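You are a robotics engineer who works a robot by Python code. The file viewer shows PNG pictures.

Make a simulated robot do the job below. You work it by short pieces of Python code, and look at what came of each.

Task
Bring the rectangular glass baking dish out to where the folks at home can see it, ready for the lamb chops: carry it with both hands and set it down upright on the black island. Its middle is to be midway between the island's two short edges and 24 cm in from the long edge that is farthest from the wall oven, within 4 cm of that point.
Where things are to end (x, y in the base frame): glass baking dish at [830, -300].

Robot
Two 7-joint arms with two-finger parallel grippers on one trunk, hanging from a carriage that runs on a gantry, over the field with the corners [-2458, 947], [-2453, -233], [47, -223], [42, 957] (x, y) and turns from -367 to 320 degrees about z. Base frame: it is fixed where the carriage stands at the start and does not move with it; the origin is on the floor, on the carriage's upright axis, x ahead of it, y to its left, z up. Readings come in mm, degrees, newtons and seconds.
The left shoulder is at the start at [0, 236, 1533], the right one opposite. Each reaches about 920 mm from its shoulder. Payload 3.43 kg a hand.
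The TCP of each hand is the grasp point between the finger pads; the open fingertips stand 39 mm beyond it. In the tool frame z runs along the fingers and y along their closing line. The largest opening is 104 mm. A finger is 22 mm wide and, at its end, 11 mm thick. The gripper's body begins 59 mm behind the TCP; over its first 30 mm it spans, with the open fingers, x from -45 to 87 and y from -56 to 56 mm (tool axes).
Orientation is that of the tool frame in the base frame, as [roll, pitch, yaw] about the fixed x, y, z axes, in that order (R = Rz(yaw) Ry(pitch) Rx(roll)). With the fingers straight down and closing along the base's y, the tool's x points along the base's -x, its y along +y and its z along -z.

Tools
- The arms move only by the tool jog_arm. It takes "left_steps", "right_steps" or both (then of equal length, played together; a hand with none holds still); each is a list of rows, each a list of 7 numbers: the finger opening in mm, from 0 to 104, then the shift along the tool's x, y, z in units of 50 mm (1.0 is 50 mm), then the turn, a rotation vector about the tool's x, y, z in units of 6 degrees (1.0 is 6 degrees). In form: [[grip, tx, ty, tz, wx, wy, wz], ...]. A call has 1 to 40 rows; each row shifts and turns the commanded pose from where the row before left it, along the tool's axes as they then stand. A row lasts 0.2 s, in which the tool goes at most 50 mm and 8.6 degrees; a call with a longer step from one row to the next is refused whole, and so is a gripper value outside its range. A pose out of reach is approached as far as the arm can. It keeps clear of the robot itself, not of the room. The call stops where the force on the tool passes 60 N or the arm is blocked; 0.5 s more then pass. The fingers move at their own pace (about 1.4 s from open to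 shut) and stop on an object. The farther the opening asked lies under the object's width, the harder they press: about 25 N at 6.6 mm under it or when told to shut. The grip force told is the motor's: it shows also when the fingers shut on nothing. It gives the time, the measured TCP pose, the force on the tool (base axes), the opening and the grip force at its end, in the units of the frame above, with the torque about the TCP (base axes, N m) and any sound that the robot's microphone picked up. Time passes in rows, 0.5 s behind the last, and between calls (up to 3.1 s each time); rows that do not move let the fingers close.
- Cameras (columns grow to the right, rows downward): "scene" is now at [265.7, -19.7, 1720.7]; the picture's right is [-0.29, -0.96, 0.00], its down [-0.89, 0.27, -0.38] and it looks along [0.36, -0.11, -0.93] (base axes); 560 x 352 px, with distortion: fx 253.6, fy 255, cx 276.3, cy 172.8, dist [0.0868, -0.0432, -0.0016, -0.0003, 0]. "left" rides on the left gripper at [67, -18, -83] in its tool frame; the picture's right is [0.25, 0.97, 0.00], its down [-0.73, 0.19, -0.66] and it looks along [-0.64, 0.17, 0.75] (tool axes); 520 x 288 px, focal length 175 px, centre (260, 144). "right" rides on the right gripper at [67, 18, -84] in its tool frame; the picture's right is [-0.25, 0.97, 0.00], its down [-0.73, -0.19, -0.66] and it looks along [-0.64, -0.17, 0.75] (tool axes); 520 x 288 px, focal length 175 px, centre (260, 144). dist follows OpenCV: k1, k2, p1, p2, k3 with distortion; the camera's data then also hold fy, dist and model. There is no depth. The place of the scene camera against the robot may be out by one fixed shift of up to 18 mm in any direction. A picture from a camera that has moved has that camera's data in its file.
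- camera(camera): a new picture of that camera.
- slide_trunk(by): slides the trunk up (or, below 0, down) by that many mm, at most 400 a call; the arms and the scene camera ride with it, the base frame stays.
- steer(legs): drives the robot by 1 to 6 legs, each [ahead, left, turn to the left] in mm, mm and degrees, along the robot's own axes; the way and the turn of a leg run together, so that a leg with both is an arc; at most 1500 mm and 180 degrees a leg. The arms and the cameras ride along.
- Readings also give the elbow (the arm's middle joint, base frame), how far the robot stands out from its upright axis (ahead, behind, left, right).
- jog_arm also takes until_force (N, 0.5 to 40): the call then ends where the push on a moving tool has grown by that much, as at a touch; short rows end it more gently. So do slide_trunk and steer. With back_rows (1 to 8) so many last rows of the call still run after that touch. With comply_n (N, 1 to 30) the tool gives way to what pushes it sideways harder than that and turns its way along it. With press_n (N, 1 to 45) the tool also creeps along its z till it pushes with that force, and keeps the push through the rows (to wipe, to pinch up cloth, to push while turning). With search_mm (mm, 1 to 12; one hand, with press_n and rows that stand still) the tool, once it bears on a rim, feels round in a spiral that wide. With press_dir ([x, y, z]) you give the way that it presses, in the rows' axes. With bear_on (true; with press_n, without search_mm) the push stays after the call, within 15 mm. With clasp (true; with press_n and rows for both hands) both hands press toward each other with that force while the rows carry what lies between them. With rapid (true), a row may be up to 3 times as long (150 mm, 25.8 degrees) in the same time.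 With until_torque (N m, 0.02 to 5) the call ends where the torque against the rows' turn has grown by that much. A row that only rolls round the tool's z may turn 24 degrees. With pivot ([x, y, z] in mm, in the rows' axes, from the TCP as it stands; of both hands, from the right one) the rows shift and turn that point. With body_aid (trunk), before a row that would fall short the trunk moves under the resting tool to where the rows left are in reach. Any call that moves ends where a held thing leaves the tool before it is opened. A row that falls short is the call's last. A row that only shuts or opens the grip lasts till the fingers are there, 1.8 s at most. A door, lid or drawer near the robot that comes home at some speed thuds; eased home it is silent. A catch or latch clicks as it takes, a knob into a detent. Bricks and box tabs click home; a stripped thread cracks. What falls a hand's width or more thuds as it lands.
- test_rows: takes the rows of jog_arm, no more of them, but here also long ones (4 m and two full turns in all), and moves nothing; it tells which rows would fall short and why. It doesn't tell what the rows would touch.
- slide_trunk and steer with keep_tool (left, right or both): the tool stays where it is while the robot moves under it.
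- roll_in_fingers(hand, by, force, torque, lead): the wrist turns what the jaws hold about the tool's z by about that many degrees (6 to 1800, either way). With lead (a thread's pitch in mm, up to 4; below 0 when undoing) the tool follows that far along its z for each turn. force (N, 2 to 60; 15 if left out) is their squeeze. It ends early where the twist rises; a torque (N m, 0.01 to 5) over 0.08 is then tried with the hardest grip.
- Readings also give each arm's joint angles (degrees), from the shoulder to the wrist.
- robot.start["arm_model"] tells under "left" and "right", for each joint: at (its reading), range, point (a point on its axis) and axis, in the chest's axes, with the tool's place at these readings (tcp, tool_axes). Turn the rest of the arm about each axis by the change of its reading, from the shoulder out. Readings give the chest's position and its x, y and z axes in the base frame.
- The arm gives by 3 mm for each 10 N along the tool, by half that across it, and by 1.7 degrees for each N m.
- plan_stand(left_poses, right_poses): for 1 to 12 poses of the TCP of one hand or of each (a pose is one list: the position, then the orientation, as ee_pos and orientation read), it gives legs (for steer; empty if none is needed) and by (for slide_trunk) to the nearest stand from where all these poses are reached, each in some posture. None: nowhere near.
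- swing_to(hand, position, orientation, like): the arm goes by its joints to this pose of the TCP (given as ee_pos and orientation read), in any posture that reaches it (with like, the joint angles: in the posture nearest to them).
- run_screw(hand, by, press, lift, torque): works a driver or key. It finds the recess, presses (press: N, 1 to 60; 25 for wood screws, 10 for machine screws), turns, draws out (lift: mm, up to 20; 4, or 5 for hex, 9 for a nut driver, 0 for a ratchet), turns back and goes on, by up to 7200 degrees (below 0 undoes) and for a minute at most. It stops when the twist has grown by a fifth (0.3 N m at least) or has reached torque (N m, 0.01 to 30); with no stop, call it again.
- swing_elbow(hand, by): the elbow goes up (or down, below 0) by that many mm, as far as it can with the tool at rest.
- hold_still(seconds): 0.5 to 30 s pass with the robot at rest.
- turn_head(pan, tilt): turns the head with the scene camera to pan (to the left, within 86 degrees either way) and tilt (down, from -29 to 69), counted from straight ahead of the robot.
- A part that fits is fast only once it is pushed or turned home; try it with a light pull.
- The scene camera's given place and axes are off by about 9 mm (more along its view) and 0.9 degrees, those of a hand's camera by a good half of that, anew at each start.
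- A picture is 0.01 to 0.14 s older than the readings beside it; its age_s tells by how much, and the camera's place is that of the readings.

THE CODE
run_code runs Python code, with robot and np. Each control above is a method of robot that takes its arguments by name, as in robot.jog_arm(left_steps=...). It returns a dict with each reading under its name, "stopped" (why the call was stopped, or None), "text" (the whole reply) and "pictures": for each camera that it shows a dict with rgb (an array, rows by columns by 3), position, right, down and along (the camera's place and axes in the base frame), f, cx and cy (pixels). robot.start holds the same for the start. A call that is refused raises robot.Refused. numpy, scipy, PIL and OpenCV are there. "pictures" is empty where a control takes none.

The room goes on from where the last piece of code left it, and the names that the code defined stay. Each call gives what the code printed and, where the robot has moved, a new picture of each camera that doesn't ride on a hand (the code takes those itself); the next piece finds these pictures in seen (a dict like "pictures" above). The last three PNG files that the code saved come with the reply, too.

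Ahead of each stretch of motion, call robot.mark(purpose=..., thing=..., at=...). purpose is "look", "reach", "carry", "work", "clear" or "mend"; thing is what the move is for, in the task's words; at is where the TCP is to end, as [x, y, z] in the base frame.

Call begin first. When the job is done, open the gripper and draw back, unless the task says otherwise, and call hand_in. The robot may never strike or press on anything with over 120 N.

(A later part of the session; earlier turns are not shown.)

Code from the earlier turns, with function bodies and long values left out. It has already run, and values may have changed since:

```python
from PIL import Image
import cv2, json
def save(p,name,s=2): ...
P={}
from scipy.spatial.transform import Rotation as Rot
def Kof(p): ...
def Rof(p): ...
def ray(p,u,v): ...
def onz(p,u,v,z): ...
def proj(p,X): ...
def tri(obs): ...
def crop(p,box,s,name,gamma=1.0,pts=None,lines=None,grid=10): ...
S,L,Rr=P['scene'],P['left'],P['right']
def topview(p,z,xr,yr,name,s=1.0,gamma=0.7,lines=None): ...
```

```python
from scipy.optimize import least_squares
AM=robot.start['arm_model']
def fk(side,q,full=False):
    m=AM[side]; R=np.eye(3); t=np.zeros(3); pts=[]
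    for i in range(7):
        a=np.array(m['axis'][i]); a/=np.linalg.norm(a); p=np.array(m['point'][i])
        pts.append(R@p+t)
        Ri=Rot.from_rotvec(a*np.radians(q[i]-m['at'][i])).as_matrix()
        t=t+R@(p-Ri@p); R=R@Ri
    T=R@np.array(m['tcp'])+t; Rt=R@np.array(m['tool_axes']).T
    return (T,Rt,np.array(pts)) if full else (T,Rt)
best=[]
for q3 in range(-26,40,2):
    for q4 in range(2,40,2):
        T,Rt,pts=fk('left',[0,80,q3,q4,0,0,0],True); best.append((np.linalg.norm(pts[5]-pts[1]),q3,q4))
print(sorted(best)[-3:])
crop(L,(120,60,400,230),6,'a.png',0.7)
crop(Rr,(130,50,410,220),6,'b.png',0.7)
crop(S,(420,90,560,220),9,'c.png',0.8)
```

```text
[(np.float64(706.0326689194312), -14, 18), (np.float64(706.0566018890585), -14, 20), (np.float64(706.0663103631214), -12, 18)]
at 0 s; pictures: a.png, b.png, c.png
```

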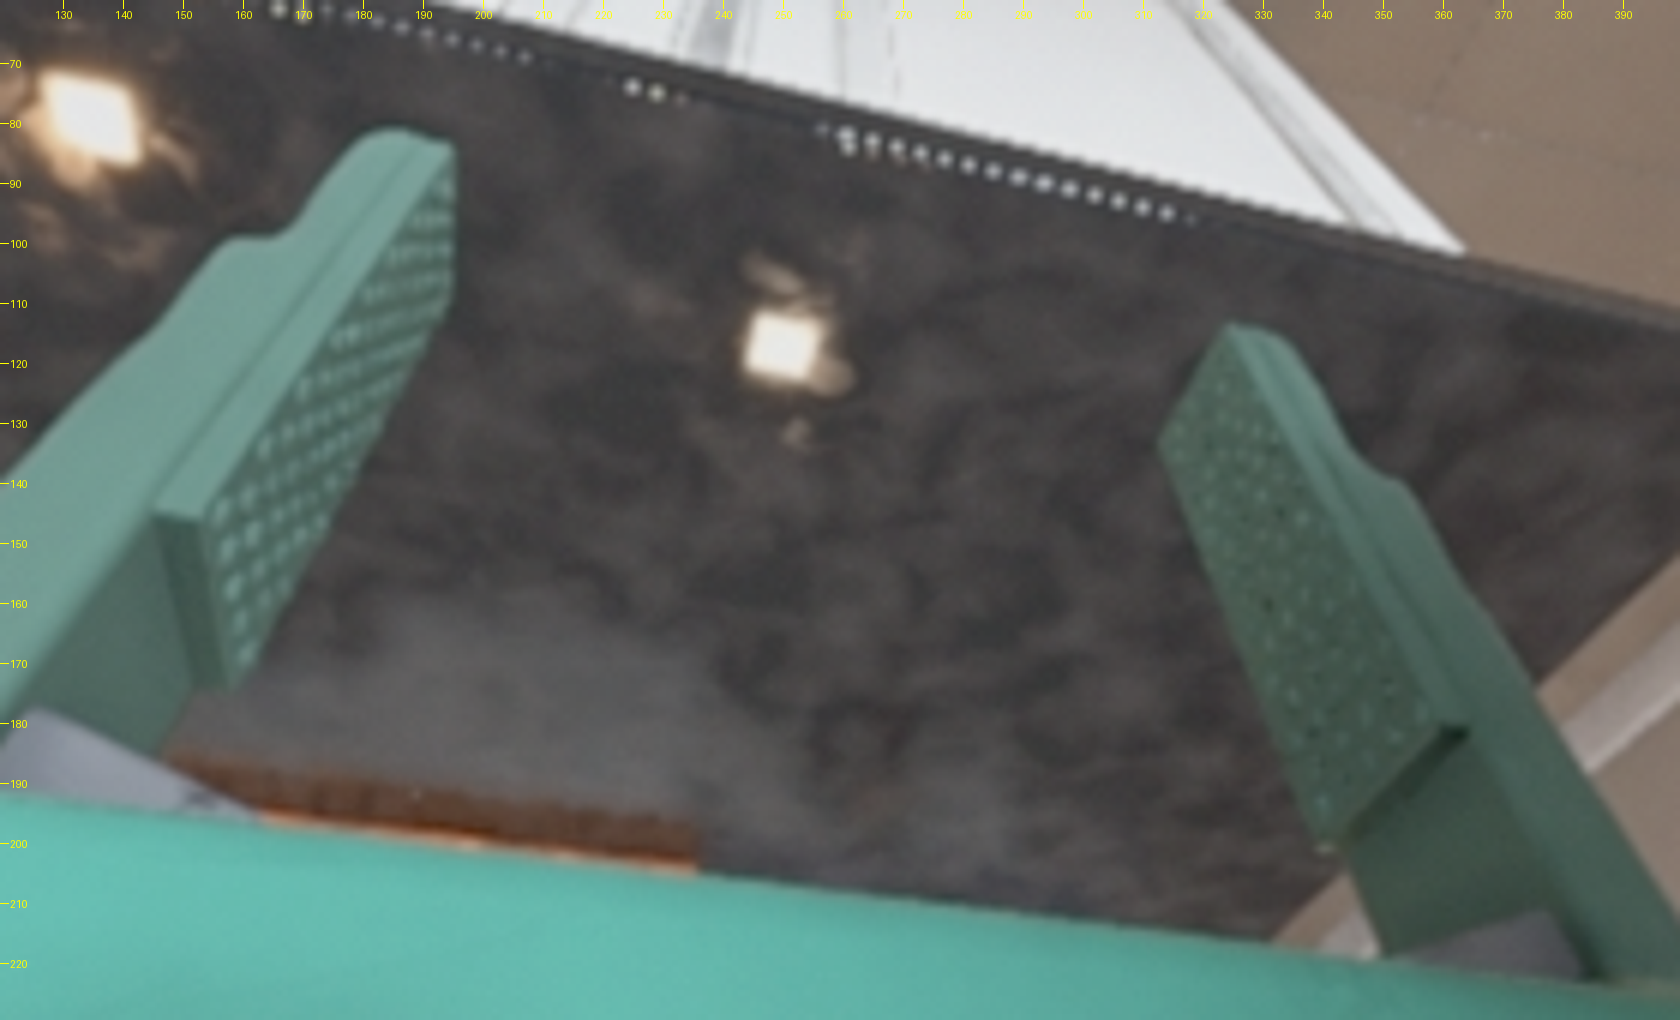

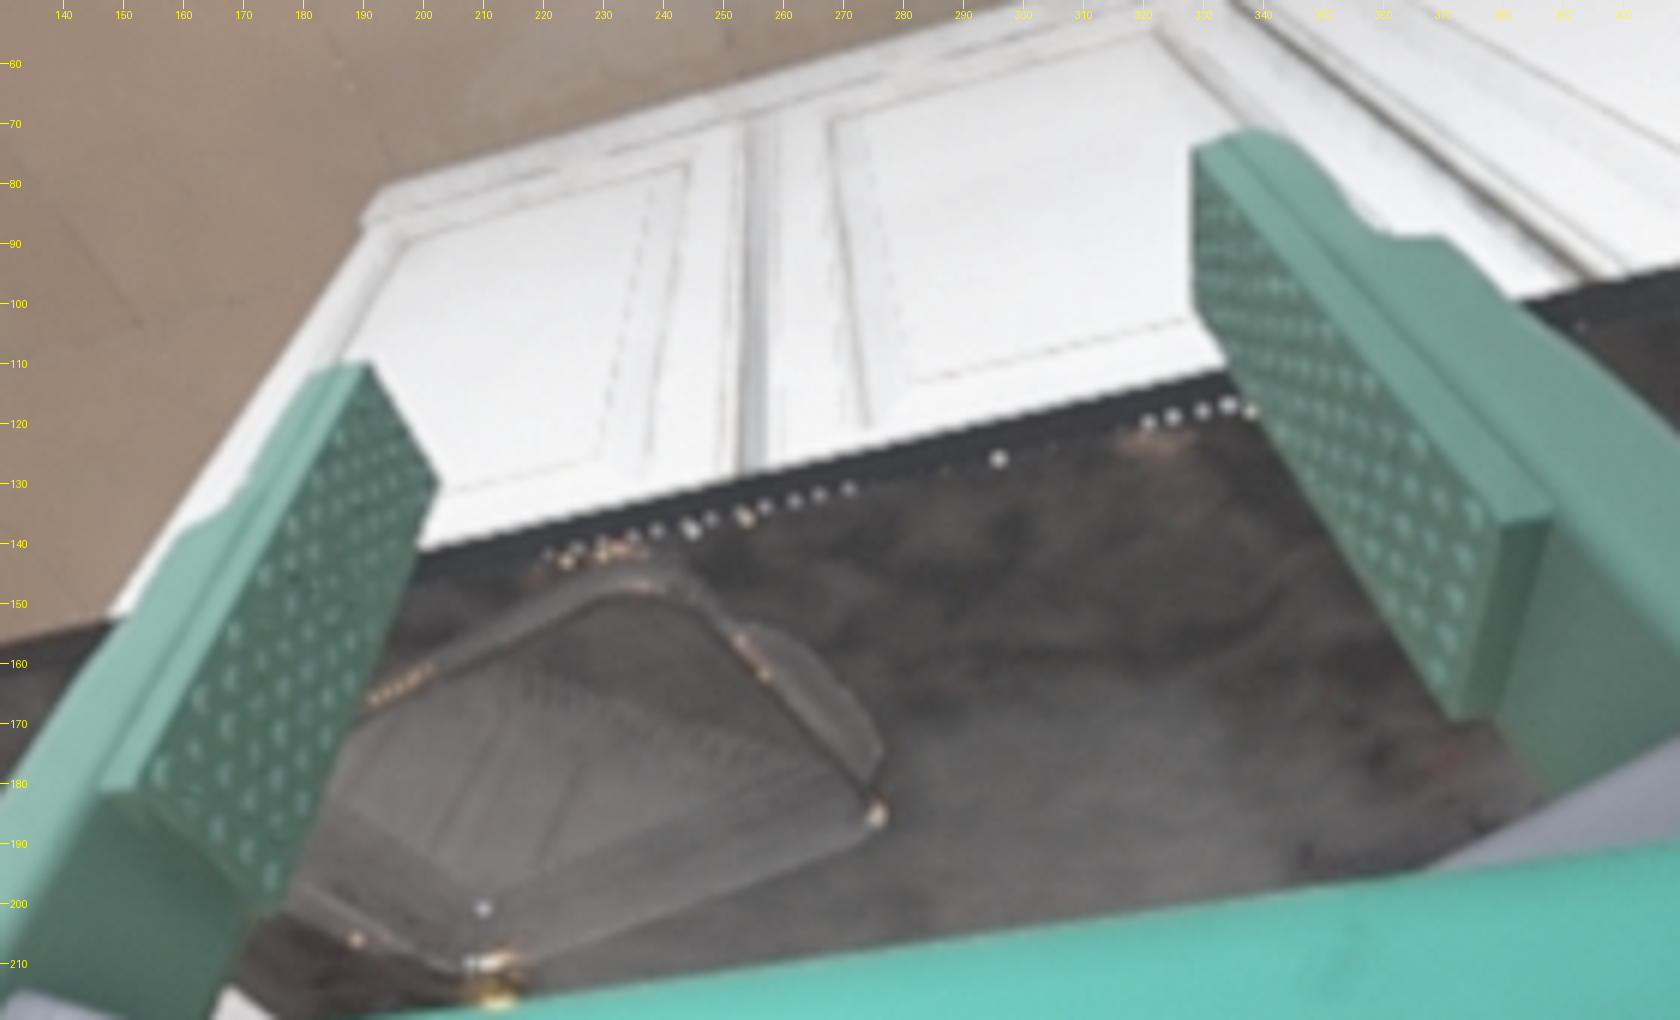

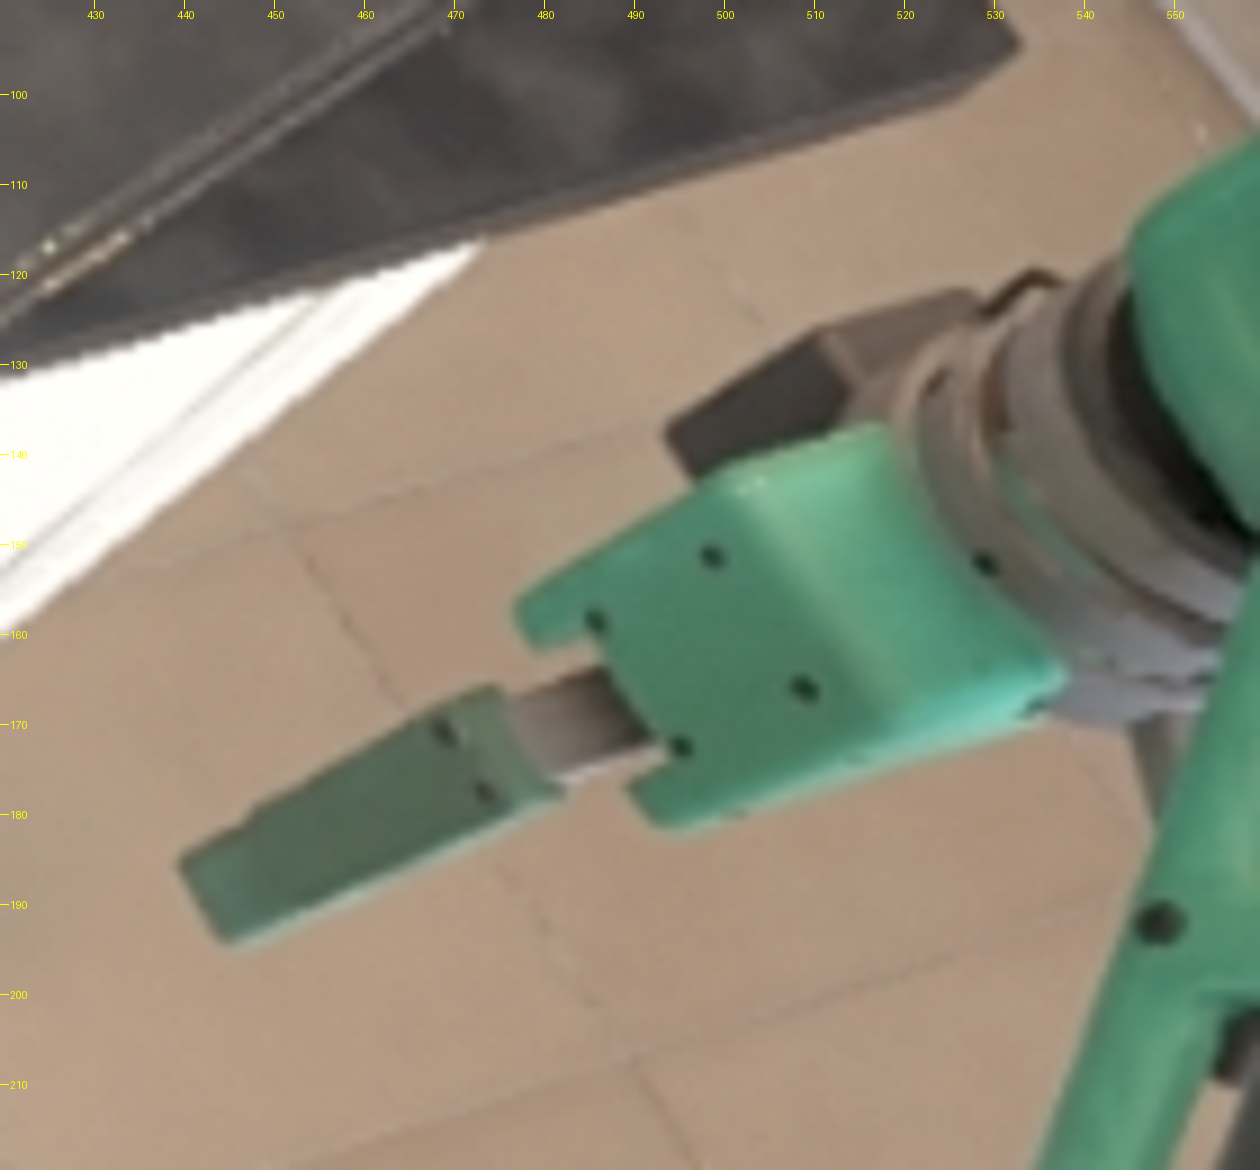

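```python
from scipy.ndimage import map_coordinates
def RT(r,side): return np.array(r[side+'_ee_pos'],float), Rot.from_euler('xyz',r[side+'_orientation'],degrees=True).as_matrix()
for c in P: P[c]['cam']=c
def corr(p,e):
    R=Rof(p); R2=Rot.from_rotvec(np.radians(e[:3])).as_matrix()@R
    q=dict(p); q['position']=np.array(p['position'])+R.T@e[3:]; q['right'],q['down'],q['along']=R2; return q
def edgepts(p,a,b,n,w=4):
    g=p['rgb'].astype(float).mean(2); a=np.array(a,float);b=np.array(b,float); d=(b-a)/np.linalg.norm(b-a); nn=np.array([-d[1],d[0]]); out=[]
    for t in np.linspace(0,1,n):
        c=a+(b-a)*t; s=np.arange(-w,w+.01,.1)
        pr=np.mean([map_coordinates(g,[c[1]+k*d[1]+s*nn[1],c[0]+k*d[0]+s*nn[0]],order=3,mode='nearest') for k in(-2,-1,0,1,2)],0)
        gr=np.abs(np.gradient(pr)); out.append(c+nn*s[gr.argmax()])
    return out
LO=[] # line obs (picture, name, uv)
def addl(p,name,pts):
    for uv in pts: LO.append((p,name,np.array(uv,float)))
addl(S,'il',edgepts(S,(81.5,60),(89.5,215),6)); addl(S,'ir',edgepts(S,(479,29),(528,89),5))
addl(S,'inb',edgepts(S,(102,225),(165,207.5),4)+edgepts(S,(270,176),(520,102),10))
addl(L,'inb',edgepts(L,(10,14),(410,117),12,6)); addl(L,'il',edgepts(L,(424,128),(382,168),4))
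addl(Rr,'inb',edgepts(Rr,(118,159.5),(144,153.5),3)+edgepts(Rr,(205,140),(328,112),5)+edgepts(Rr,(390,98),(510,71),5)); addl(Rr,'ir',edgepts(Rr,(112,170.5),(122,178.5),2))
addl(S,'far',[(370,76.7),(400,57.7),(425,42.6)]); addl(S,'near',[(425,121),(450,105),(477,86.5)])
addl(S,'hl',[(369.8,102),(377,111),(386,118.7)]); addl(S,'hr',[(458,48.5),(466,55.5),(474,63)])
addl(S,'ro',[(441,42.6),(479,74)]); addl(S,'lo',[(400,125.5)])
addl(Rr,'far',[(230,204.8),(250,197),(268,191)]); addl(Rr,'near',[(192,166),(200,162),(220,152.7)])
addl(Rr,'hl',[(263,157.5),(270,164.5),(274.5,170.5)]); addl(Rr,'lo',[(249,151)]); addl(Rr,'ro',[(200,210)])
addl(L,'far',[(2,128.3),(17,127.8)]); addl(L,'hl',[(2,74),(16,88),(30,102)])
PO=[(S,'cl',(90.2,223.5)),(L,'cl',(428.5,123)),(S,'cr',(532.8,94.5)),(Rr,'cr',(108,167)),(S,'b1',(401.5,176.5)),(Rr,'b1',(193,80.5)),(L,'b2',(320,53.5)),(Rr,'b2',(407,19))]
FO={'left':[((11,-52,1),(195,83.5)),((-11,-52,1),(194.5,110)),((11,-52,0),(153,146)),((-11,-52,0),(158,174.5)),((11,52,1),(324.5,113.5)),((-11,52,1),(312.3,132.5)),((11,52,0),(360,180.5)),((-11,52,0),(340,201))],
'right':[((11,-52,1),(191,110)),((-11,-52,1),(202.8,130)),((11,-52,0),(151.5,181)),((-11,-52,0),(175,202)),((11,52,1),(328,74)),((-11,52,1),(328.3,100)),((11,52,0),(380,137)),((-11,52,0),(372,169.5))]}
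SO=[(S,RT(robot.start,'right'),(-11,63,39),(439.3,185.3)),(S,RT(robot.start,'right'),(11,63,39),(445,194.5))]
par0=dict(z0=(910,50),t=(30,10),x0=(590,5),psi=(0.23,0.2),yc=(-300,5),Li=(1600,100),cx=(755,50),cy=(-720,50),yaw=(17.5,5),hl=(190,20),hw=(122,20),zr=(965,50),hh=(215,20),zp=(-20,10),zt=(39,1),pw=(1,0.1),b1x=(650,100),b1y=(-1000,200),b2x=(650,100),b2y=(400,200))
def uvax(yaw): 
    a=np.radians(yaw); return np.array([np.sin(a),-np.cos(a),0]),np.array([np.cos(a),np.sin(a),0])
Z=np.array([0,0,1.])
def geom(m):
    iu,iv=uvax(m['psi']); c=np.array([m['x0'],m['yc'],m['z0']]); u,v=uvax(m['yaw']); d=np.array([m['cx'],m['cy'],m['zr']])
    Ls=dict(il=(c-iu*m['Li']/2,iv),ir=(c+iu*m['Li']/2,iv),inb=(c-Z*m['t'],iu),int=(c,iu),far=(d+v*m['hw'],u),near=(d-v*m['hw'],u),lo=(d-u*m['hl'],v),ro=(d+u*m['hl'],v),hl=(d-u*m['hh']-Z*5,v),hr=(d+u*m['hh'],v))
    Ps=dict(cl=Ls['il'][0],cr=Ls['ir'][0],b1=np.array([m['b1x'],m['b1y'],0]),b2=np.array([m['b2x'],m['b2y'],0]))
    return Ls,Ps
def bundle(verbose=True):
    keys=list(par0)
    def res(x,lab=False):
        E={c:x[6*i:6*i+6] for i,c in enumerate(['scene','left','right'])}; m=dict(zip(keys,x[18:])); Ls,Ps=geom(m); r=[];lb=[]; C={}
        def cp(p):
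            if id(p) not in C: C[id(p)]=corr(p,E[p['cam']])
            return C[id(p)]
        for p,n,uv in LO:
            q=cp(p); a,d=Ls[n]; nn=np.cross(a-q['position'],d); nn/=np.linalg.norm(nn); r.append(ray(q,*uv)@nn*q['f']/(0.4 if n[0]=='i' else 0.7)); lb.append(p['cam']+n)
        for p,n,uv in PO: r+=list((proj(cp(p),Ps[n])[0]-uv)/1.0); lb+=[p['cam']+n]*2
        for s in FO:
            T,R=RT(robot.start,s)
            for (a,b,k),uv in FO[s]: r+=list((proj(cp(P[s]),T+R@np.array([a*m['pw'],b,m['zt'] if k else m['zp']]))[0]-uv)/1.0); lb+=[s+'pad']*2
        for p,(T,R),X,uv in SO: r+=list((proj(cp(p),T+R@np.array(X))[0]-uv)/1.5); lb+=['sfing']*2
        if lab: return r,lb
        r+=list(E['scene']/[.6,.6,.6,6,6,9])+list(E['left']/[.35,.35,.35,3,3,4])+list(E['right']/[.35,.35,.35,3,3,4])
        r+=[(m[k]-par0[k][0])/par0[k][1] for k in keys]
        return np.array(r)
    so=least_squares(res,np.r_[np.zeros(18),[par0[k][0] for k in keys]],loss='soft_l1',f_scale=2,diff_step=None)
    x=so.x; sd=np.sqrt(np.diag(np.linalg.inv(so.jac.T@so.jac)))
    E={c:x[6*i:6*i+6] for i,c in enumerate(['scene','left','right'])}; m=dict(zip(keys,x[18:]))
    if verbose:
        print({c:np.round(e,2).tolist() for c,e in E.items()}); print({k:(round(float(m[k]),1),round(float(s),1)) for k,s in zip(keys,sd[18:])})
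        r,lb=res(x,True); D={}
        for a,b in zip(r,lb): D.setdefault(b,[]).append(round(float(a),1))
        for k in D: print(k,D[k])
    return E,m
E,m=bundle()
```

```text
{'scene': [0.34, 0.52, -0.33, 6.73, -4.86, 14.97], 'left': [-0.13, 0.04, -0.49, -0.48, -2.05, -5.87], 'right': [-0.05, -0.1, -0.49, 0.39, 1.99, 1.73]}
{'z0': (903.7, 5.0), 't': (35.8, 3.4), 'x0': (593.0, 2.4), 'psi': (0.3, 0.1), 'yc': (-306.7, 3.1), 'Li': (1587.9, 14.7), 'cx': (745.8, 3.7), 'cy': (-710.4, 3.8), 'yaw': (17.0, 0.6), 'hl': (187.8, 2.7), 'hw': (125.3, 1.2), 'zr': (953.4, 3.6), 'hh': (207.9, 2.4), 'zp': (-29.6, 1.1), 'zt': (38.7, 0.9), 'pw': (0.9, 0.0), 'b1x': (639.7, 6.6), 'b1y': (-1048.8, 7.7), 'b2x': (639.0, 6.2), 'b2y': (437.5, 6.4)}
sceneil [0.5, 0.2, -0.1, -0.2, -0.4, -1.0]
sceneir [0.2, 0.1, 0.3, 0.4, 0.4]
sceneinb [0.2, 0.4, 0.1, 0.0, -0.1, 0.2, 0.2, 0.5, -0.2, 0.1, 0.0, 0.1, 0.2, 0.0]
leftinb [-0.1, -0.0, -0.0, -0.2, -0.1, -0.1, 0.0, -0.2, -0.0, -0.1, 0.5, 0.6]
leftil [-0.2, 0.2, 0.1, -0.1]
rightinb [0.2, 0.3, 0.2, -0.2, -0.4, -0.3, -0.3, -0.2, -0.1, 0.0, -0.0, 0.0, 0.1]
rightir [-0.0, -0.4]
scenefar [0.9, -0.0, -0.0]
scenenear [-0.5, 0.1, -0.4]
scenehl [1.2, -0.1, 1.0]
scenehr [0.9, 0.5, -0.2]
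scenero [-0.6, -1.0]
scenelo [-0.3]
rightfar [-0.9, -0.2, -0.8]
rightnear [0.6, 0.6, -0.3]
righthl [0.3, -0.6, 0.1]
rightlo [-0.3]
rightro [0.4]
leftfar [0.3, 0.1]
lefthl [-0.4, -0.4, -0.4]
scenecl [-0.7, 0.7]
leftcl [1.3, 0.2]
scenecr [0.6, 0.4]
rightcr [-0.2, 0.4]
sceneb1 [0.9, 0.4]
rightb1 [1.1, 0.4]
leftb2 [-0.2, -0.7]
rightb2 [0.5, 0.7]
leftpad [0.1, 0.6, 0.4, -1.8, -0.5, -0.1, 0.3, 0.4, -0.5, 0.2, 0.9, 0.3, -0.1, -0.0, -0.4, -0.4]
rightpad [0.4, -0.4, 0.8, -0.1, -0.5, -0.6, -0.2, -0.0, 0.0, 0.5, 0.0, 0.9, -0.1, -0.1, 0.2, 0.5]
sfing [0.7, -0.4, 1.0, 0.3]
at 0 s; pictures: none, as the robot has not moved
```

```python
robot.mark(purpose='look',thing='glass baking dish and black island',at=robot.start['right_ee_pos'])
r=robot.turn_head(pan=-17,tilt=40)
r=robot.camera(camera='scene'); S1=r['pictures']['scene']; S1['cam']='scene'
print({k:v for k,v in S1.items() if k!='rgb'})
save(S1,'a.png',3)
def grasp(c,yaw,zr,side,al,be,off=(0,0,0),cor=(-176,113),uR=122,hw=123):
    u,v=uvax(yaw); d0=np.array([c[0],c[1],zr]); al,be=np.radians([al,be])
    if side=='left':
        t=(u+v)/2**.5; n=(v-u)/2**.5; p=d0+cor[0]*u+cor[1]*v-12*t-6*n
    else:
        t=u; n=-v; p=d0+uR*u-hw*v
    w=-Z*np.cos(be)-n*np.sin(be)
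    z=np.sin(al)*t+np.cos(al)*w; x=np.cos(al)*t-np.sin(al)*w
    return p+off[0]*t+off[1]*n+off[2]*Z,np.array([x,np.cross(z,x),z]).T
def pose6(T,R): return [float(a) for a in np.r_[T,Rot.from_matrix(R).as_euler('xyz',degrees=True)]]
def Dsh(side,T,R,st):
    Rz=Rot.from_euler('z',st[3],degrees=True).as_matrix(); s=np.array(st[:3])+Rz@np.array([0,235.9 if side=='left' else -235.9,0])
    return np.linalg.norm(T-214.5*R[:,2]-s)
for aL,aR in[(50,30),(55,30),(55,35)]:
  GL=[grasp(c,17,953,'left',aL,17) for c in[(745,-709),(830,-300)]]; GR=[grasp(c,17,955,'right',aR,17) for c in[(745,-709),(830,-300)]]
  for th in(-12,-14,-16): print(aL,aR,th,[round(Dsh('left',*g,[45,-221,1150,th])) for g in GL],[round(Dsh('right',*g,[45,-221,1150,th])) for g in GR])
  print(robot.plan_stand(left_poses=[pose6(*g) for g in GL],right_poses=[pose6(*g) for g in GR])['text'])
  print(robot.plan_stand(left_poses=[pose6(*GL[0])],right_poses=[pose6(*GR[0])])['text'])
```

```text
{'position': array([ 303.9,  -31.8, 1764.7]), 'right': array([-0.293 , -0.9561,  0.    ]), 'down': array([-0.6143,  0.1883, -0.7663]), 'along': array([ 0.7326, -0.2245, -0.6425]), 'f': 253.6, 'cx': 276.3, 'cy': 172.8, 'fy': 255.0, 'dist': array([ 0.0868, -0.0432, -0.0016, -0.0003,  0.    ]), 'model': 'radial', 'age_s': 0.043, 'cam': 'scene'}
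50 30 -12 [700, 656] [668, 674]
50 30 -14 [693, 648] [675, 682]
50 30 -16 [685, 640] [683, 690]
legs: None
by: None
legs: None
by: None
55 30 -12 [691, 646] [668, 674]
55 30 -14 [684, 638] [675, 682]
55 30 -16 [676, 630] [683, 690]
legs: None
by: None
legs: None
by: None
55 35 -12 [691, 646] [659, 675]
55 35 -14 [684, 638] [667, 683]
55 35 -16 [676, 630] [675, 690]
legs: None
by: None
legs: None
by: None
at 1 s; pictures: scene, a.png
```

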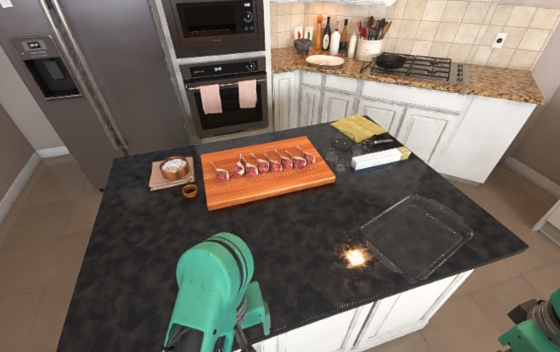

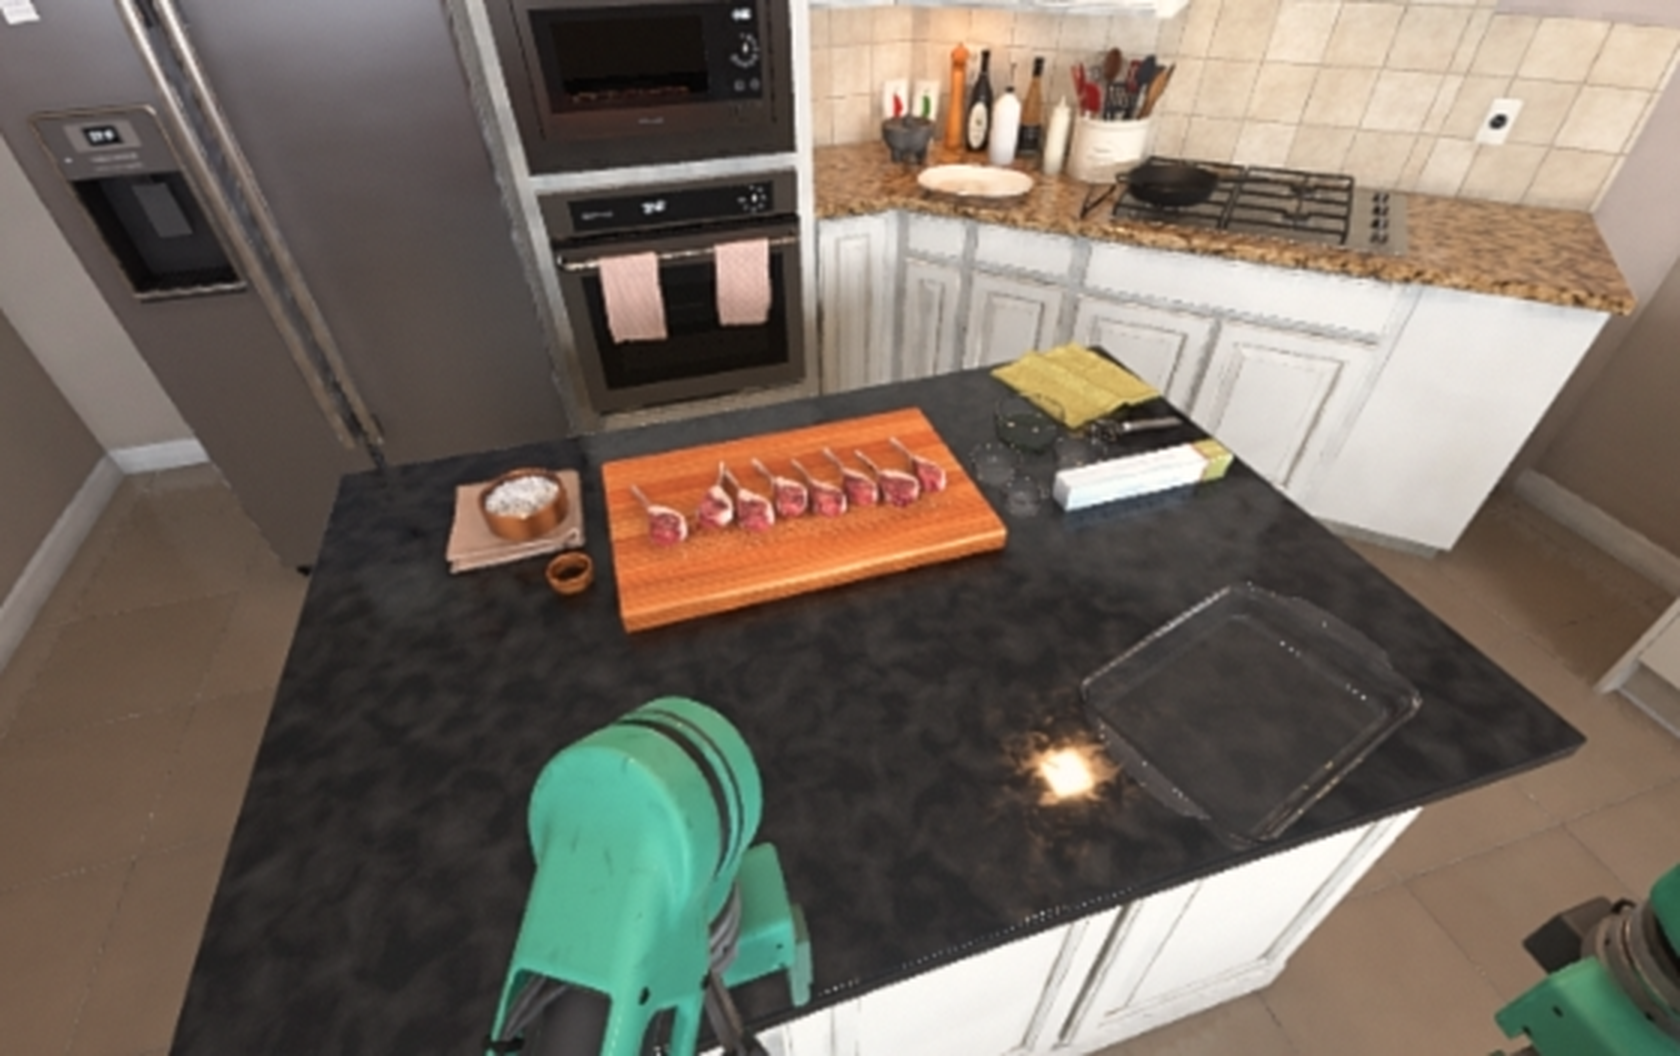

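```python
def rows_from(poses,grips):
    rows=[]
    for i in range(1,len(poses)):
        (T0,R0),(T1,R1)=poses[i-1],poses[i]
        g=grips if np.isscalar(grips) else grips[i-1]
        rows.append([float(g)]+[float(a) for a in R0.T@(T1-T0)/50]+[float(a) for a in np.degrees(Rot.from_matrix(R0.T@R1).as_rotvec())/6])
    return rows
def ease(n,a=0.2):
    t=(np.arange(n)+.5)/n; v=np.minimum(1,np.minimum(t,1-t)/a); return np.r_[0,np.cumsum(v)/v.sum()]
def path(A,B,ss,spin_sign=0):
    (T0,R0),(T1,R1)=A,B
    ax=np.cross(R0[:,2],R1[:,2]); an=np.arctan2(np.linalg.norm(ax),R0[:,2]@R1[:,2]); ax=ax/(np.linalg.norm(ax)+1e-12)
    M=(Rot.from_rotvec(ax*an).as_matrix()@R0).T@R1; sp=np.arctan2(M[1,0],M[0,0])
    if spin_sign and np.sign(sp)!=spin_sign: sp+=spin_sign*2*np.pi
    return [(T0+(T1-T0)*s,Rot.from_rotvec(ax*an*s).as_matrix()@R0@Rot.from_rotvec(Z*sp*s).as_matrix()) for s in ss]
def ik(side,T,R,q0):
    rg=np.array(AM[side]['range']); q0=np.clip(np.array(q0,float),rg[:,0]+.01,rg[:,1]-.01)
    def f(q):
        Tq,Rq=fk(side,q); return np.r_[Tq-T,200*Rot.from_matrix(R.T@Rq).as_rotvec(),0.02*(q-q0)]
    s=least_squares(f,q0,bounds=(rg[:,0],rg[:,1])); return s.x,np.linalg.norm(s.fun[:6])
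def tochest(G,st):
    Rz=Rot.from_euler('z',st[3],degrees=True).as_matrix(); return Rz.T@(G[0]-np.array(st[:3])),Rz.T@G[1]
def fromchest(G,r):
    A=np.array(r['chest axes']).T; return A@G[0]+np.array(r['chest position']),A@G[1]
def stof(r): return list(r['chest position'])+[r['robot x, y, heading'][2]]
st=[45,-221,1150,-14]; rows={}
for side,al,sg in(('left',53,1),('right',32,-1)):
    G0=fromchest(tochest(grasp((745,-709),17,954,side,al,17),st),r); G1=fromchest(tochest(grasp((830,-300),17,954,side,al,17),st),r)
    ps=path(RT(r,side),G0,ease(32),sg)+path(G0,G1,np.linspace(0,1,9))[1:]
    rows[side]=rows_from(ps,50); q=r[side+'_joint angles']
    for i,g in enumerate(ps):
        q,e=ik(side,*tochest(g,stof(r)),q)
        if i%4==0: print(side,i,np.round(q),round(e,1),round(Dsh(side,*g,stof(r))))
print(robot.test_rows(left_steps=rows['left'],right_steps=rows['right'])['text'])
```

```text
Traceback (most recent call last):
  File "code7", line 29, in <module>
    G0=fromchest(tochest(grasp((745,-709),17,954,side,al,17),st),r); G1=fromchest(tochest(grasp((830,-300),17,954,side,al,17),st),r)
  File "code7", line 25, in fromchest
    A=np.array(r['chest axes']).T; return A@G[0]+np.array(r['chest position']),A@G[1]
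               ~^^^^^^^^^^^^^^
KeyError: 'chest axes'
at 1 s; pictures: none, as the robot has not moved
```

```python
print(r.keys())
r=robot.start
st=[45,-221,1150,-14]; rows={}
for side,al,sg in(('left',53,1),('right',32,-1)):
    G0=fromchest(tochest(grasp((745,-709),17,954,side,al,17),st),r); G1=fromchest(tochest(grasp((830,-300),17,954,side,al,17),st),r)
    ps=path(RT(r,side),G0,ease(32),sg)+path(G0,G1,np.linspace(0,1,9))[1:]
    rows[side]=rows_from(ps,50); q=r[side+'_joint angles']
    for i,g in enumerate(ps):
        q,e=ik(side,*tochest(g,stof(r)),q)
        if i%4==0: print(side,i,np.round(q),round(e,1),round(Dsh(side,*g,stof(r))))
print(robot.test_rows(left_steps=rows['left'],right_steps=rows['right'])['text'])
```

```text
dict_keys(['stopped', 'text', 'taken', 'pictures'])
left 0 [-27.  36.  -0.  82. 107. 163. 134.] 0.0 579
left 4 [-27.  38.  -1.  82. 114. 155. 132.] 0.0 582
left 8 [-26.  41.  -2.  80. 128. 138. 119.] 0.0 591
left 12 [-25.  45.  -3.  76. 138. 123.  99.] 0.0 604
left 16 [-24.  48.  -4.  72. 147. 108.  77.] 0.0 618
left 20 [-23.  53.  -6.  67. 154.  93.  54.] 0.0 636
left 24 [-23.  58.  -8.  59. 161.  77.  30.] 0.0 657
left 28 [-23.  67. -13.  52. 164.  63.  10.] 7.6 678
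left 32 [-23.  69. -13.  47. 164.  57.   5.] 12.1 687
left 36 [ -8.  55. -13.  75. 164.  78. -15.] 35.7 631
left 40 [  9.  57. -13.  75. 164.  92. -33.] 66.4 642
right 0 [ 33. -39.  87.  70. 106. 164.  73.] 0.0 398
right 4 [ 31. -34.  84.  69. 108. 161.  72.] 0.0 409
right 8 [ 27. -21.  77.  65. 116. 152.  67.] 0.0 442
right 12 [ 24.  -8.  70.  59. 124. 140.  61.] 0.0 482
right 16 [ 21.   5.  63.  52. 130. 128.  54.] 0.0 524
right 20 [ 18.  18.  55.  44. 135. 116.  45.] 0.0 568
right 24 [ 16.  32.  46.  35. 140. 102.  36.] 0.0 614
right 28 [ 15.  48.  34.  26. 143.  89.  28.] 0.0 657
right 32 [ 14.  55.  28.  22. 144.  84.  26.] 0.0 672
right 36 [ -4.  43.  38.  29. 130.  96.  37.] 0.0 644
right 40 [-22.  60.  22.  19. 121.  97.  55.] 0.0 682
left hand would fall short: row 26, 27, 28, 29, 30, 31, 32, 33, 34, 35, 36, 37, 38, 39, 40 (row 26: joint 5 at its end (1 is at the shoulder); short by 3.0 mm and 2.0 degrees; another posture of the arm reaches the last pose; with body_aid the robot looks for a place from which the rows are in reach)
at 1 s; pictures: scene
```

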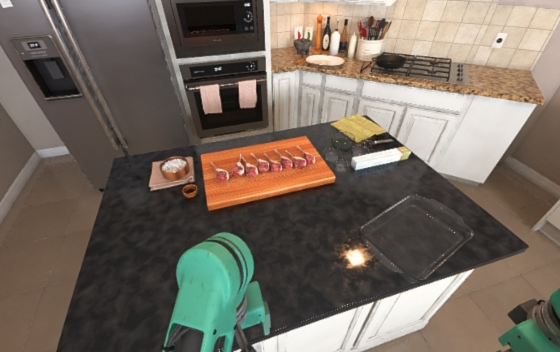

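```python
for al,be in((53,17),(50,17),(53,10)):
  for flip in (0,):
    q=[-23,69,-13,47,-150,-55,0]
    for s in np.linspace(0,1,5):
        G=grasp((745+85*s,-709+409*s),17,954+(50 if 0<s<1 else 0),'left',al,be)
        q,e=ik('left',*tochest(G,st),q); print(al,be,s,np.round(q),round(e,1),round(Dsh('left',*G,st)))
# wall slope and rim from the two scene views
Sc=corr(S,E['scene']); S1c=corr(S1,E['scene'])
crop(S1,(350,185,490,290),11,'a.png',0.55)
topview(S1c,953,(560,960),(-960,-460),'b.png',3.0,0.55)
```

```text
53 17 0.0 [ -20.  102.  -26.    2. -164.   27.  -10.] 16.4 687
53 17 0.25 [ -12.  108.  -26.    2. -164.   43.  -22.] 36.8 648
53 17 0.5 [  -3.  109.  -26.    2. -163.   54.  -33.] 50.1 627
53 17 0.75 [   7.  109.  -26.    2. -156.   61.  -48.] 50.9 624
53 17 1.0 [  16.  103.  -26.    2. -147.   61.  -63.] 36.9 642
50 17 0.0 [ -20.  103.  -26.    2. -164.   31.  -12.] 17.7 693
50 17 0.25 [ -12.  108.  -26.    2. -164.   46.  -23.] 32.0 654
50 17 0.5 [  -3.  109.  -26.    2. -164.   56.  -33.] 43.7 634
50 17 0.75 [   6.  109.  -26.    2. -159.   63.  -47.] 44.7 631
50 17 1.0 [  15.  104.  -26.    2. -151.   63.  -60.] 31.5 648
53 10 0.0 [ -20.  102.  -26.    2. -164.   26.  -16.] 30.4 689
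53 10 0.25 [ -12.  107.  -26.    2. -164.   41.  -27.] 43.7 647
53 10 0.5 [  -4.  109.  -26.    2. -164.   51.  -36.] 53.9 625
53 10 0.75 [   5.  109.  -26.    2. -163.   59.  -47.] 55.5 619
53 10 1.0 [  15.  104.  -26.    2. -151.   59.  -63.] 43.4 634
at 1 s; pictures: a.png, b.png
```

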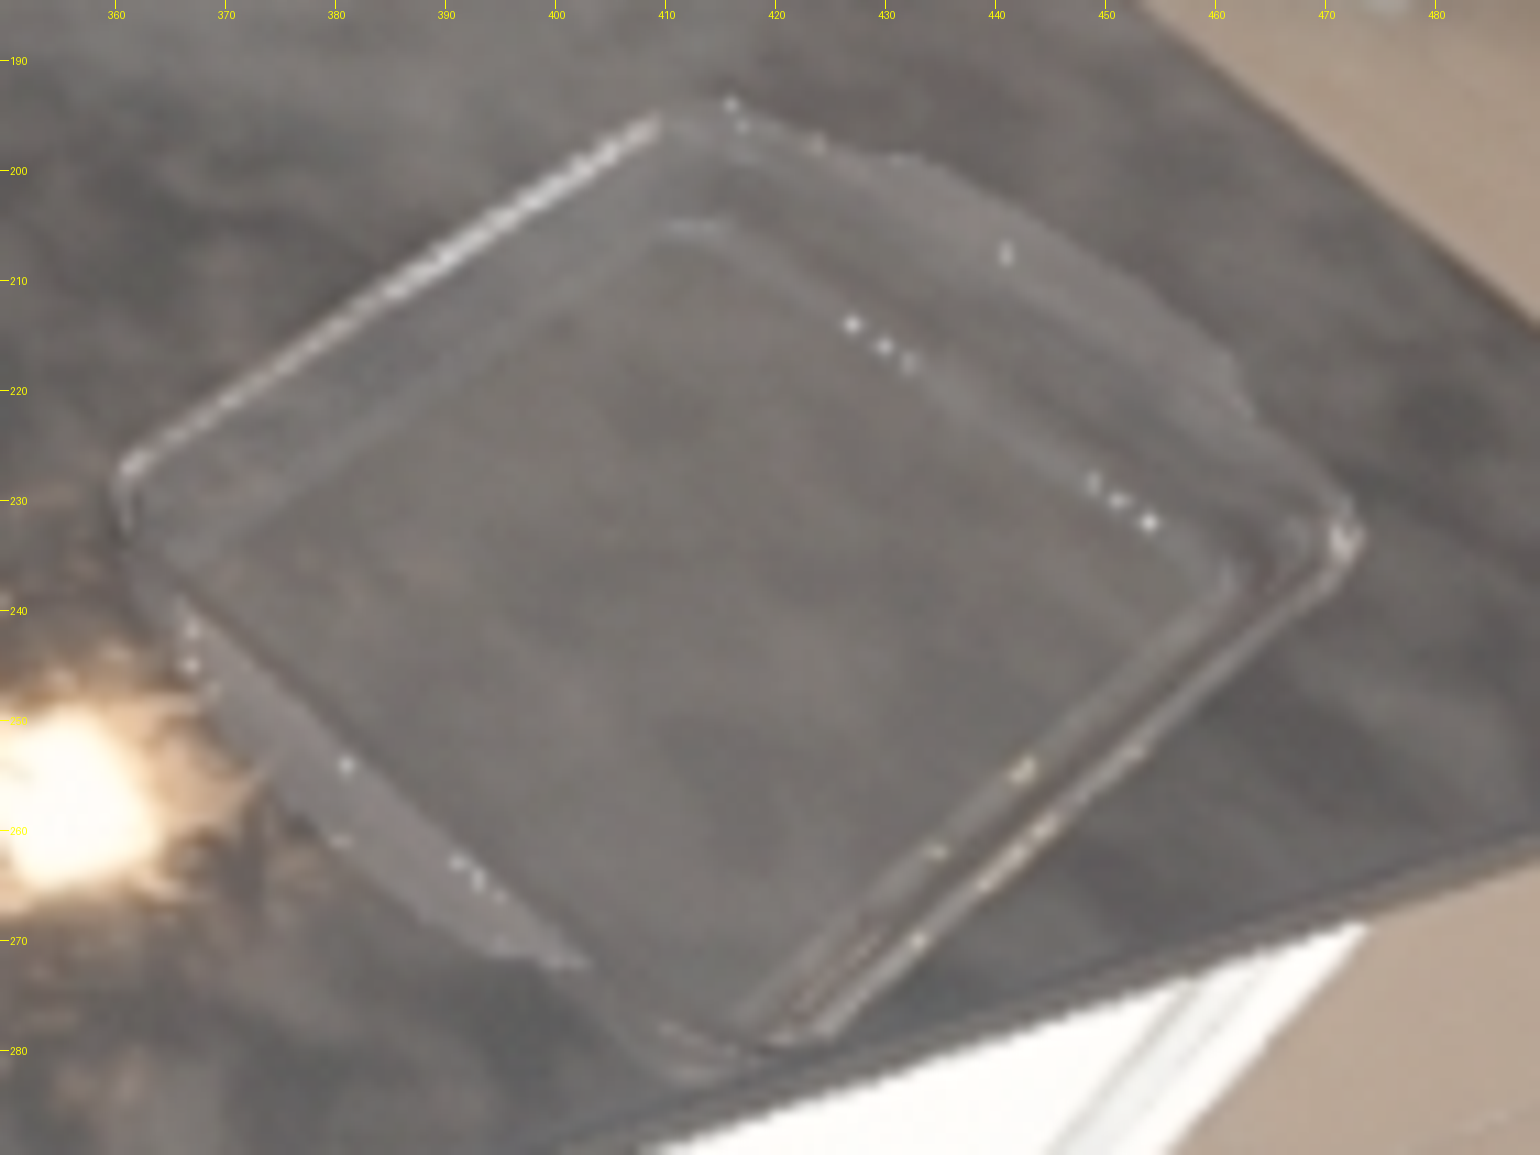

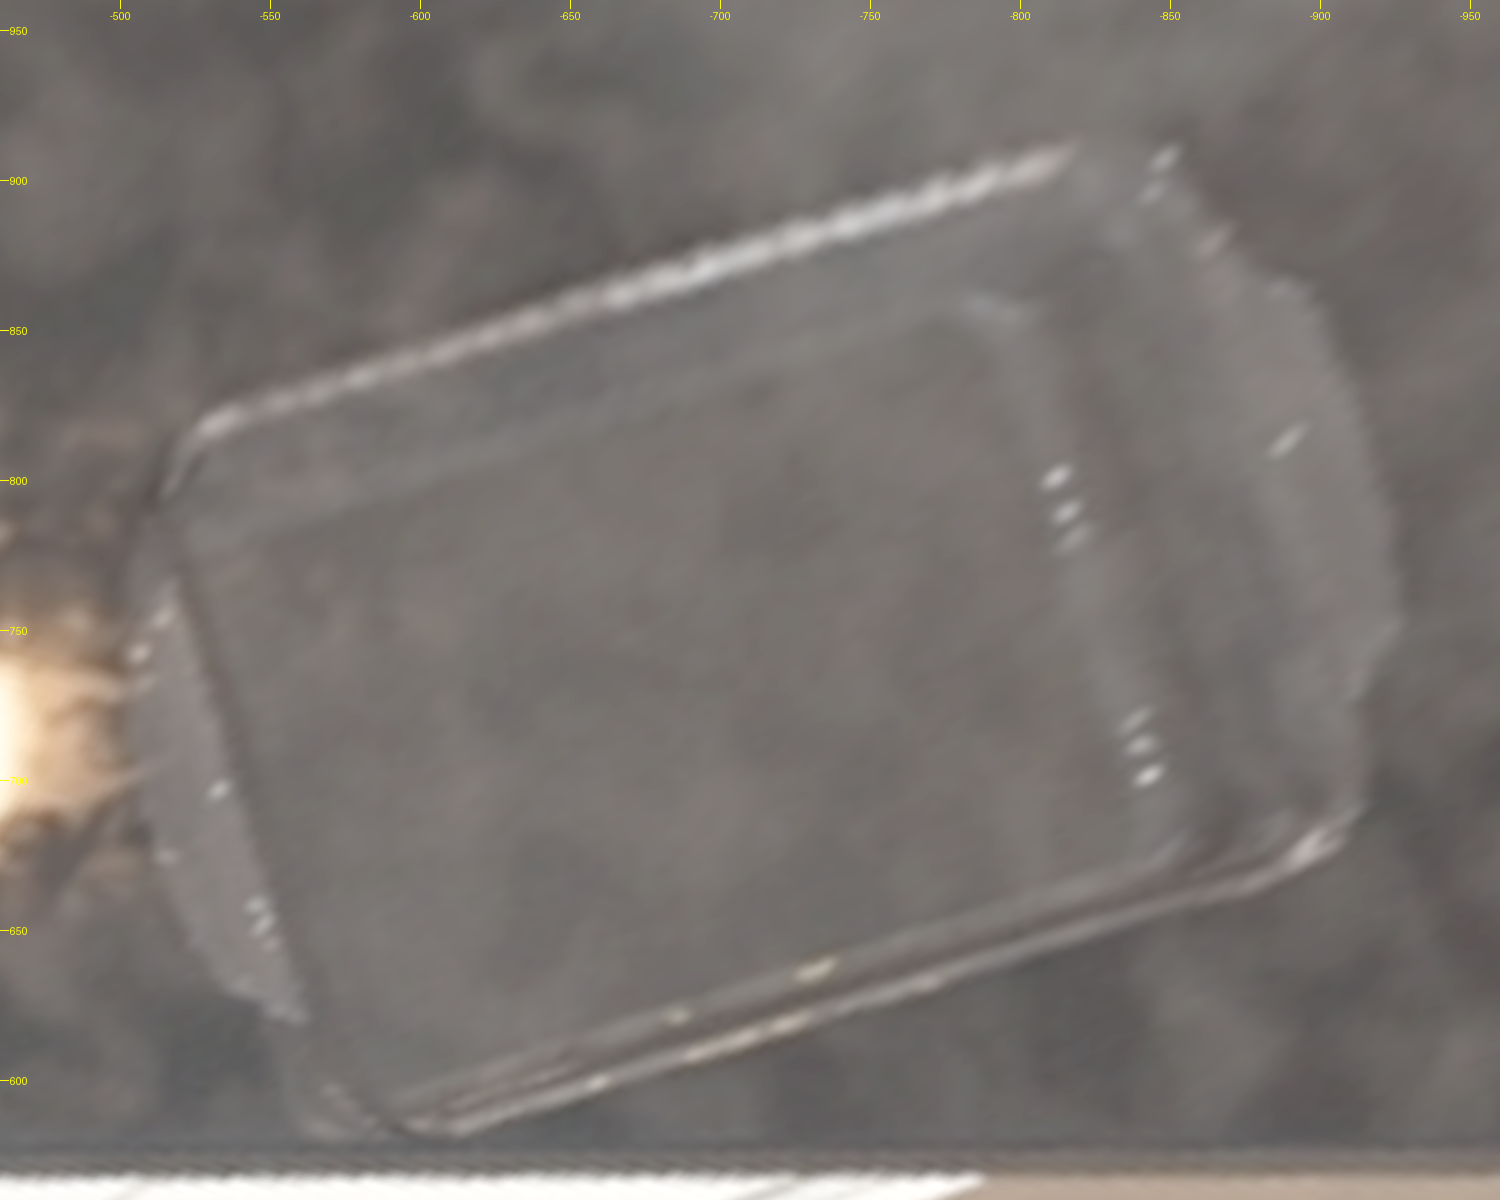

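```python
F=np.diag([-1,-1,1.])
for flip in (0,1):
  sols=[]
  G=grasp((745,-709),17,954,'left',53,17); G=(G[0],G[1]@(F if flip else np.eye(3)))
  for q5 in(-100,0,60,150):
    for q6 in(-60,60):
      for q7 in(-150,0,150):
        q,e=ik('left',*tochest(G,st),[-23,69,0,35,q5,q6,q7])
        if e<.5 and not any(np.abs(q-s)[4:].max()<15 for s in sols): sols.append(q)
  for q in sols:
    print('flip',flip)
    for s in np.linspace(0,1,5):
        G=grasp((745+85*s,-709+409*s),17,954+(50 if 0<s<1 else 0),'left',53,17); G=(G[0],G[1]@(F if flip else np.eye(3)))
        q,e=ik('left',*tochest(G,st),q); print(s,np.round(q),round(e,1),round(Dsh('left',*G,st)))
```

```text
flip 0
0.0 [ -22.   63.    2.   36.   19.  -54. -151.] 0.0 687
0.25 [ -14.   52.   11.   51.   32.  -71. -153.] 0.0 648
0.5 [  -4.   46.   14.   57.   42.  -78. -159.] 0.0 627
0.75 [   5.   45.   15.   58.   51.  -82. -165.] 0.0 624
1.0 [  14.   56.  -13.   70.   57.  -83. -172.] 9.8 642
flip 1
0.0 [-22.  62.   3.  35.  19. -54.  29.] 0.0 687
0.25 [-14.  51.  13.  50.  32. -71.  27.] 0.0 648
0.5 [ -4.  45.  16.  56.  42. -77.  21.] 0.0 627
0.75 [  5.  44.  17.  57.  51. -82.  15.] 0.0 624
1.0 [ 15.  45.  13.  53.  58. -80.   2.] 0.0 642
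at 1 s; pictures: none, as the robot has not moved
```

```python
th=-15.0
d=np.array([45.5,-221.5])-np.array(r['robot x, y, heading'][:2]); h=np.radians(th/2)
leg=Rot.from_euler('z',-h).as_matrix()[:2,:2]@d/(np.sin(h)/h)
print(leg)
robot.mark(purpose='reach',thing='glass baking dish',at=[663,-861,955])
r=robot.steer(legs=[[float(leg[0]),float(leg[1]),th]]); print(r['text'])
def snap(c):
    p=robot.camera(camera=c)['pictures'][c]; p['cam']=c; return p
S2,L2,R2=snap('scene'),snap('left'),snap('right'); r2=r
def outline(m,rad=27,z=0,inset=0):
    u,v=uvax(m['yaw']); c=np.array([m['cx'],m['cy'],m['zr']+z]); pts=[]
    for k,(su,sv) in enumerate([(1,1),(-1,1),(-1,-1),(1,-1)]):
        for a in np.radians(np.linspace(90*k,90*k+90,8)):
            pts.append(c+u*(su*(m['hl']-rad)+(rad-inset)*np.cos(a))+v*(sv*(m['hw']-rad)+(rad-inset)*np.sin(a)))
    pts.append(pts[0]); out=[]
    for a,b in zip(pts[:-1],pts[1:]): out+=list(np.linspace(a,b,max(2,int(np.linalg.norm(b-a)/8))))
    return np.array(out)
def show(p,name,ov=True,gamma=0.6,pad=25):
    q=corr(p,E[p['cam']]); uv=proj(q,outline(m)); H,W=p['rgb'].shape[:2]
    box=(int(max(0,uv[:,0].min()-pad)),int(max(0,uv[:,1].min()-pad)),int(min(W,uv[:,0].max()+pad)),int(min(H,uv[:,1].max()+pad)))
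    s=int(min(1600/(box[2]-box[0]),1100/(box[3]-box[1]))); print(name,box,s)
    crop(p,box,s,name,gamma,pts=uv[::4] if ov else None,grid=10 if s>4 else 20)
show(S2,'a.png');show(L2,'b.png');show(R2,'c.png')
```

```text
[  74.72595749 -213.40353686]
clock: 3.3
left_ee_pos: [536.1, -358.5, 1220.1]
left_orientation: [-179.9, -0.1, 165.9]
left_force: [-0.1, -0.3, -0.9]
left_moment: [0.01, -0.03, -0.04]
left_grip_width: 103.9
left_grip_force: 0.1
left_joint angles: [-26.7, 36.1, -0.2, 81.8, 107.4, 162.2, 134.1]
left_elbow: [271.3, -128.7, 1291.8]
right_ee_pos: [259.0, -729.4, 1256.8]
right_orientation: [-180.0, 0.1, 165.8]
right_force: [-0.1, -1.0, -0.6]
right_moment: [-0.02, -0.01, 0.02]
right_grip_width: 103.7
right_grip_force: 0.2
right_joint angles: [32.5, -38.8, 86.7, 70.2, 105.8, 163.9, 73.3]
right_elbow: [21.3, -475.2, 1325.3]
trunk travel left (down, up): [-547.0, 93.0]
robot x, y, heading: [48.8, -214.9, -14.1]
stands out: [574.0, 176.0, 331.0, 513.0]
chest position: [46.8, -215.3, 1534.0]
chest axes: [[0.9695, -0.2449, 0.0], [0.2449, 0.9695, -0.0001], [0.0, 0.0001, 1.0]]
head pan, tilt: [-17.0, 40.0]
a.png (227, 177, 389, 333) 7
b.png (0, 45, 233, 203) 6
c.png (246, 100, 425, 232) 8
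at 3 s; pictures: scene, a.png, b.png, c.png
```

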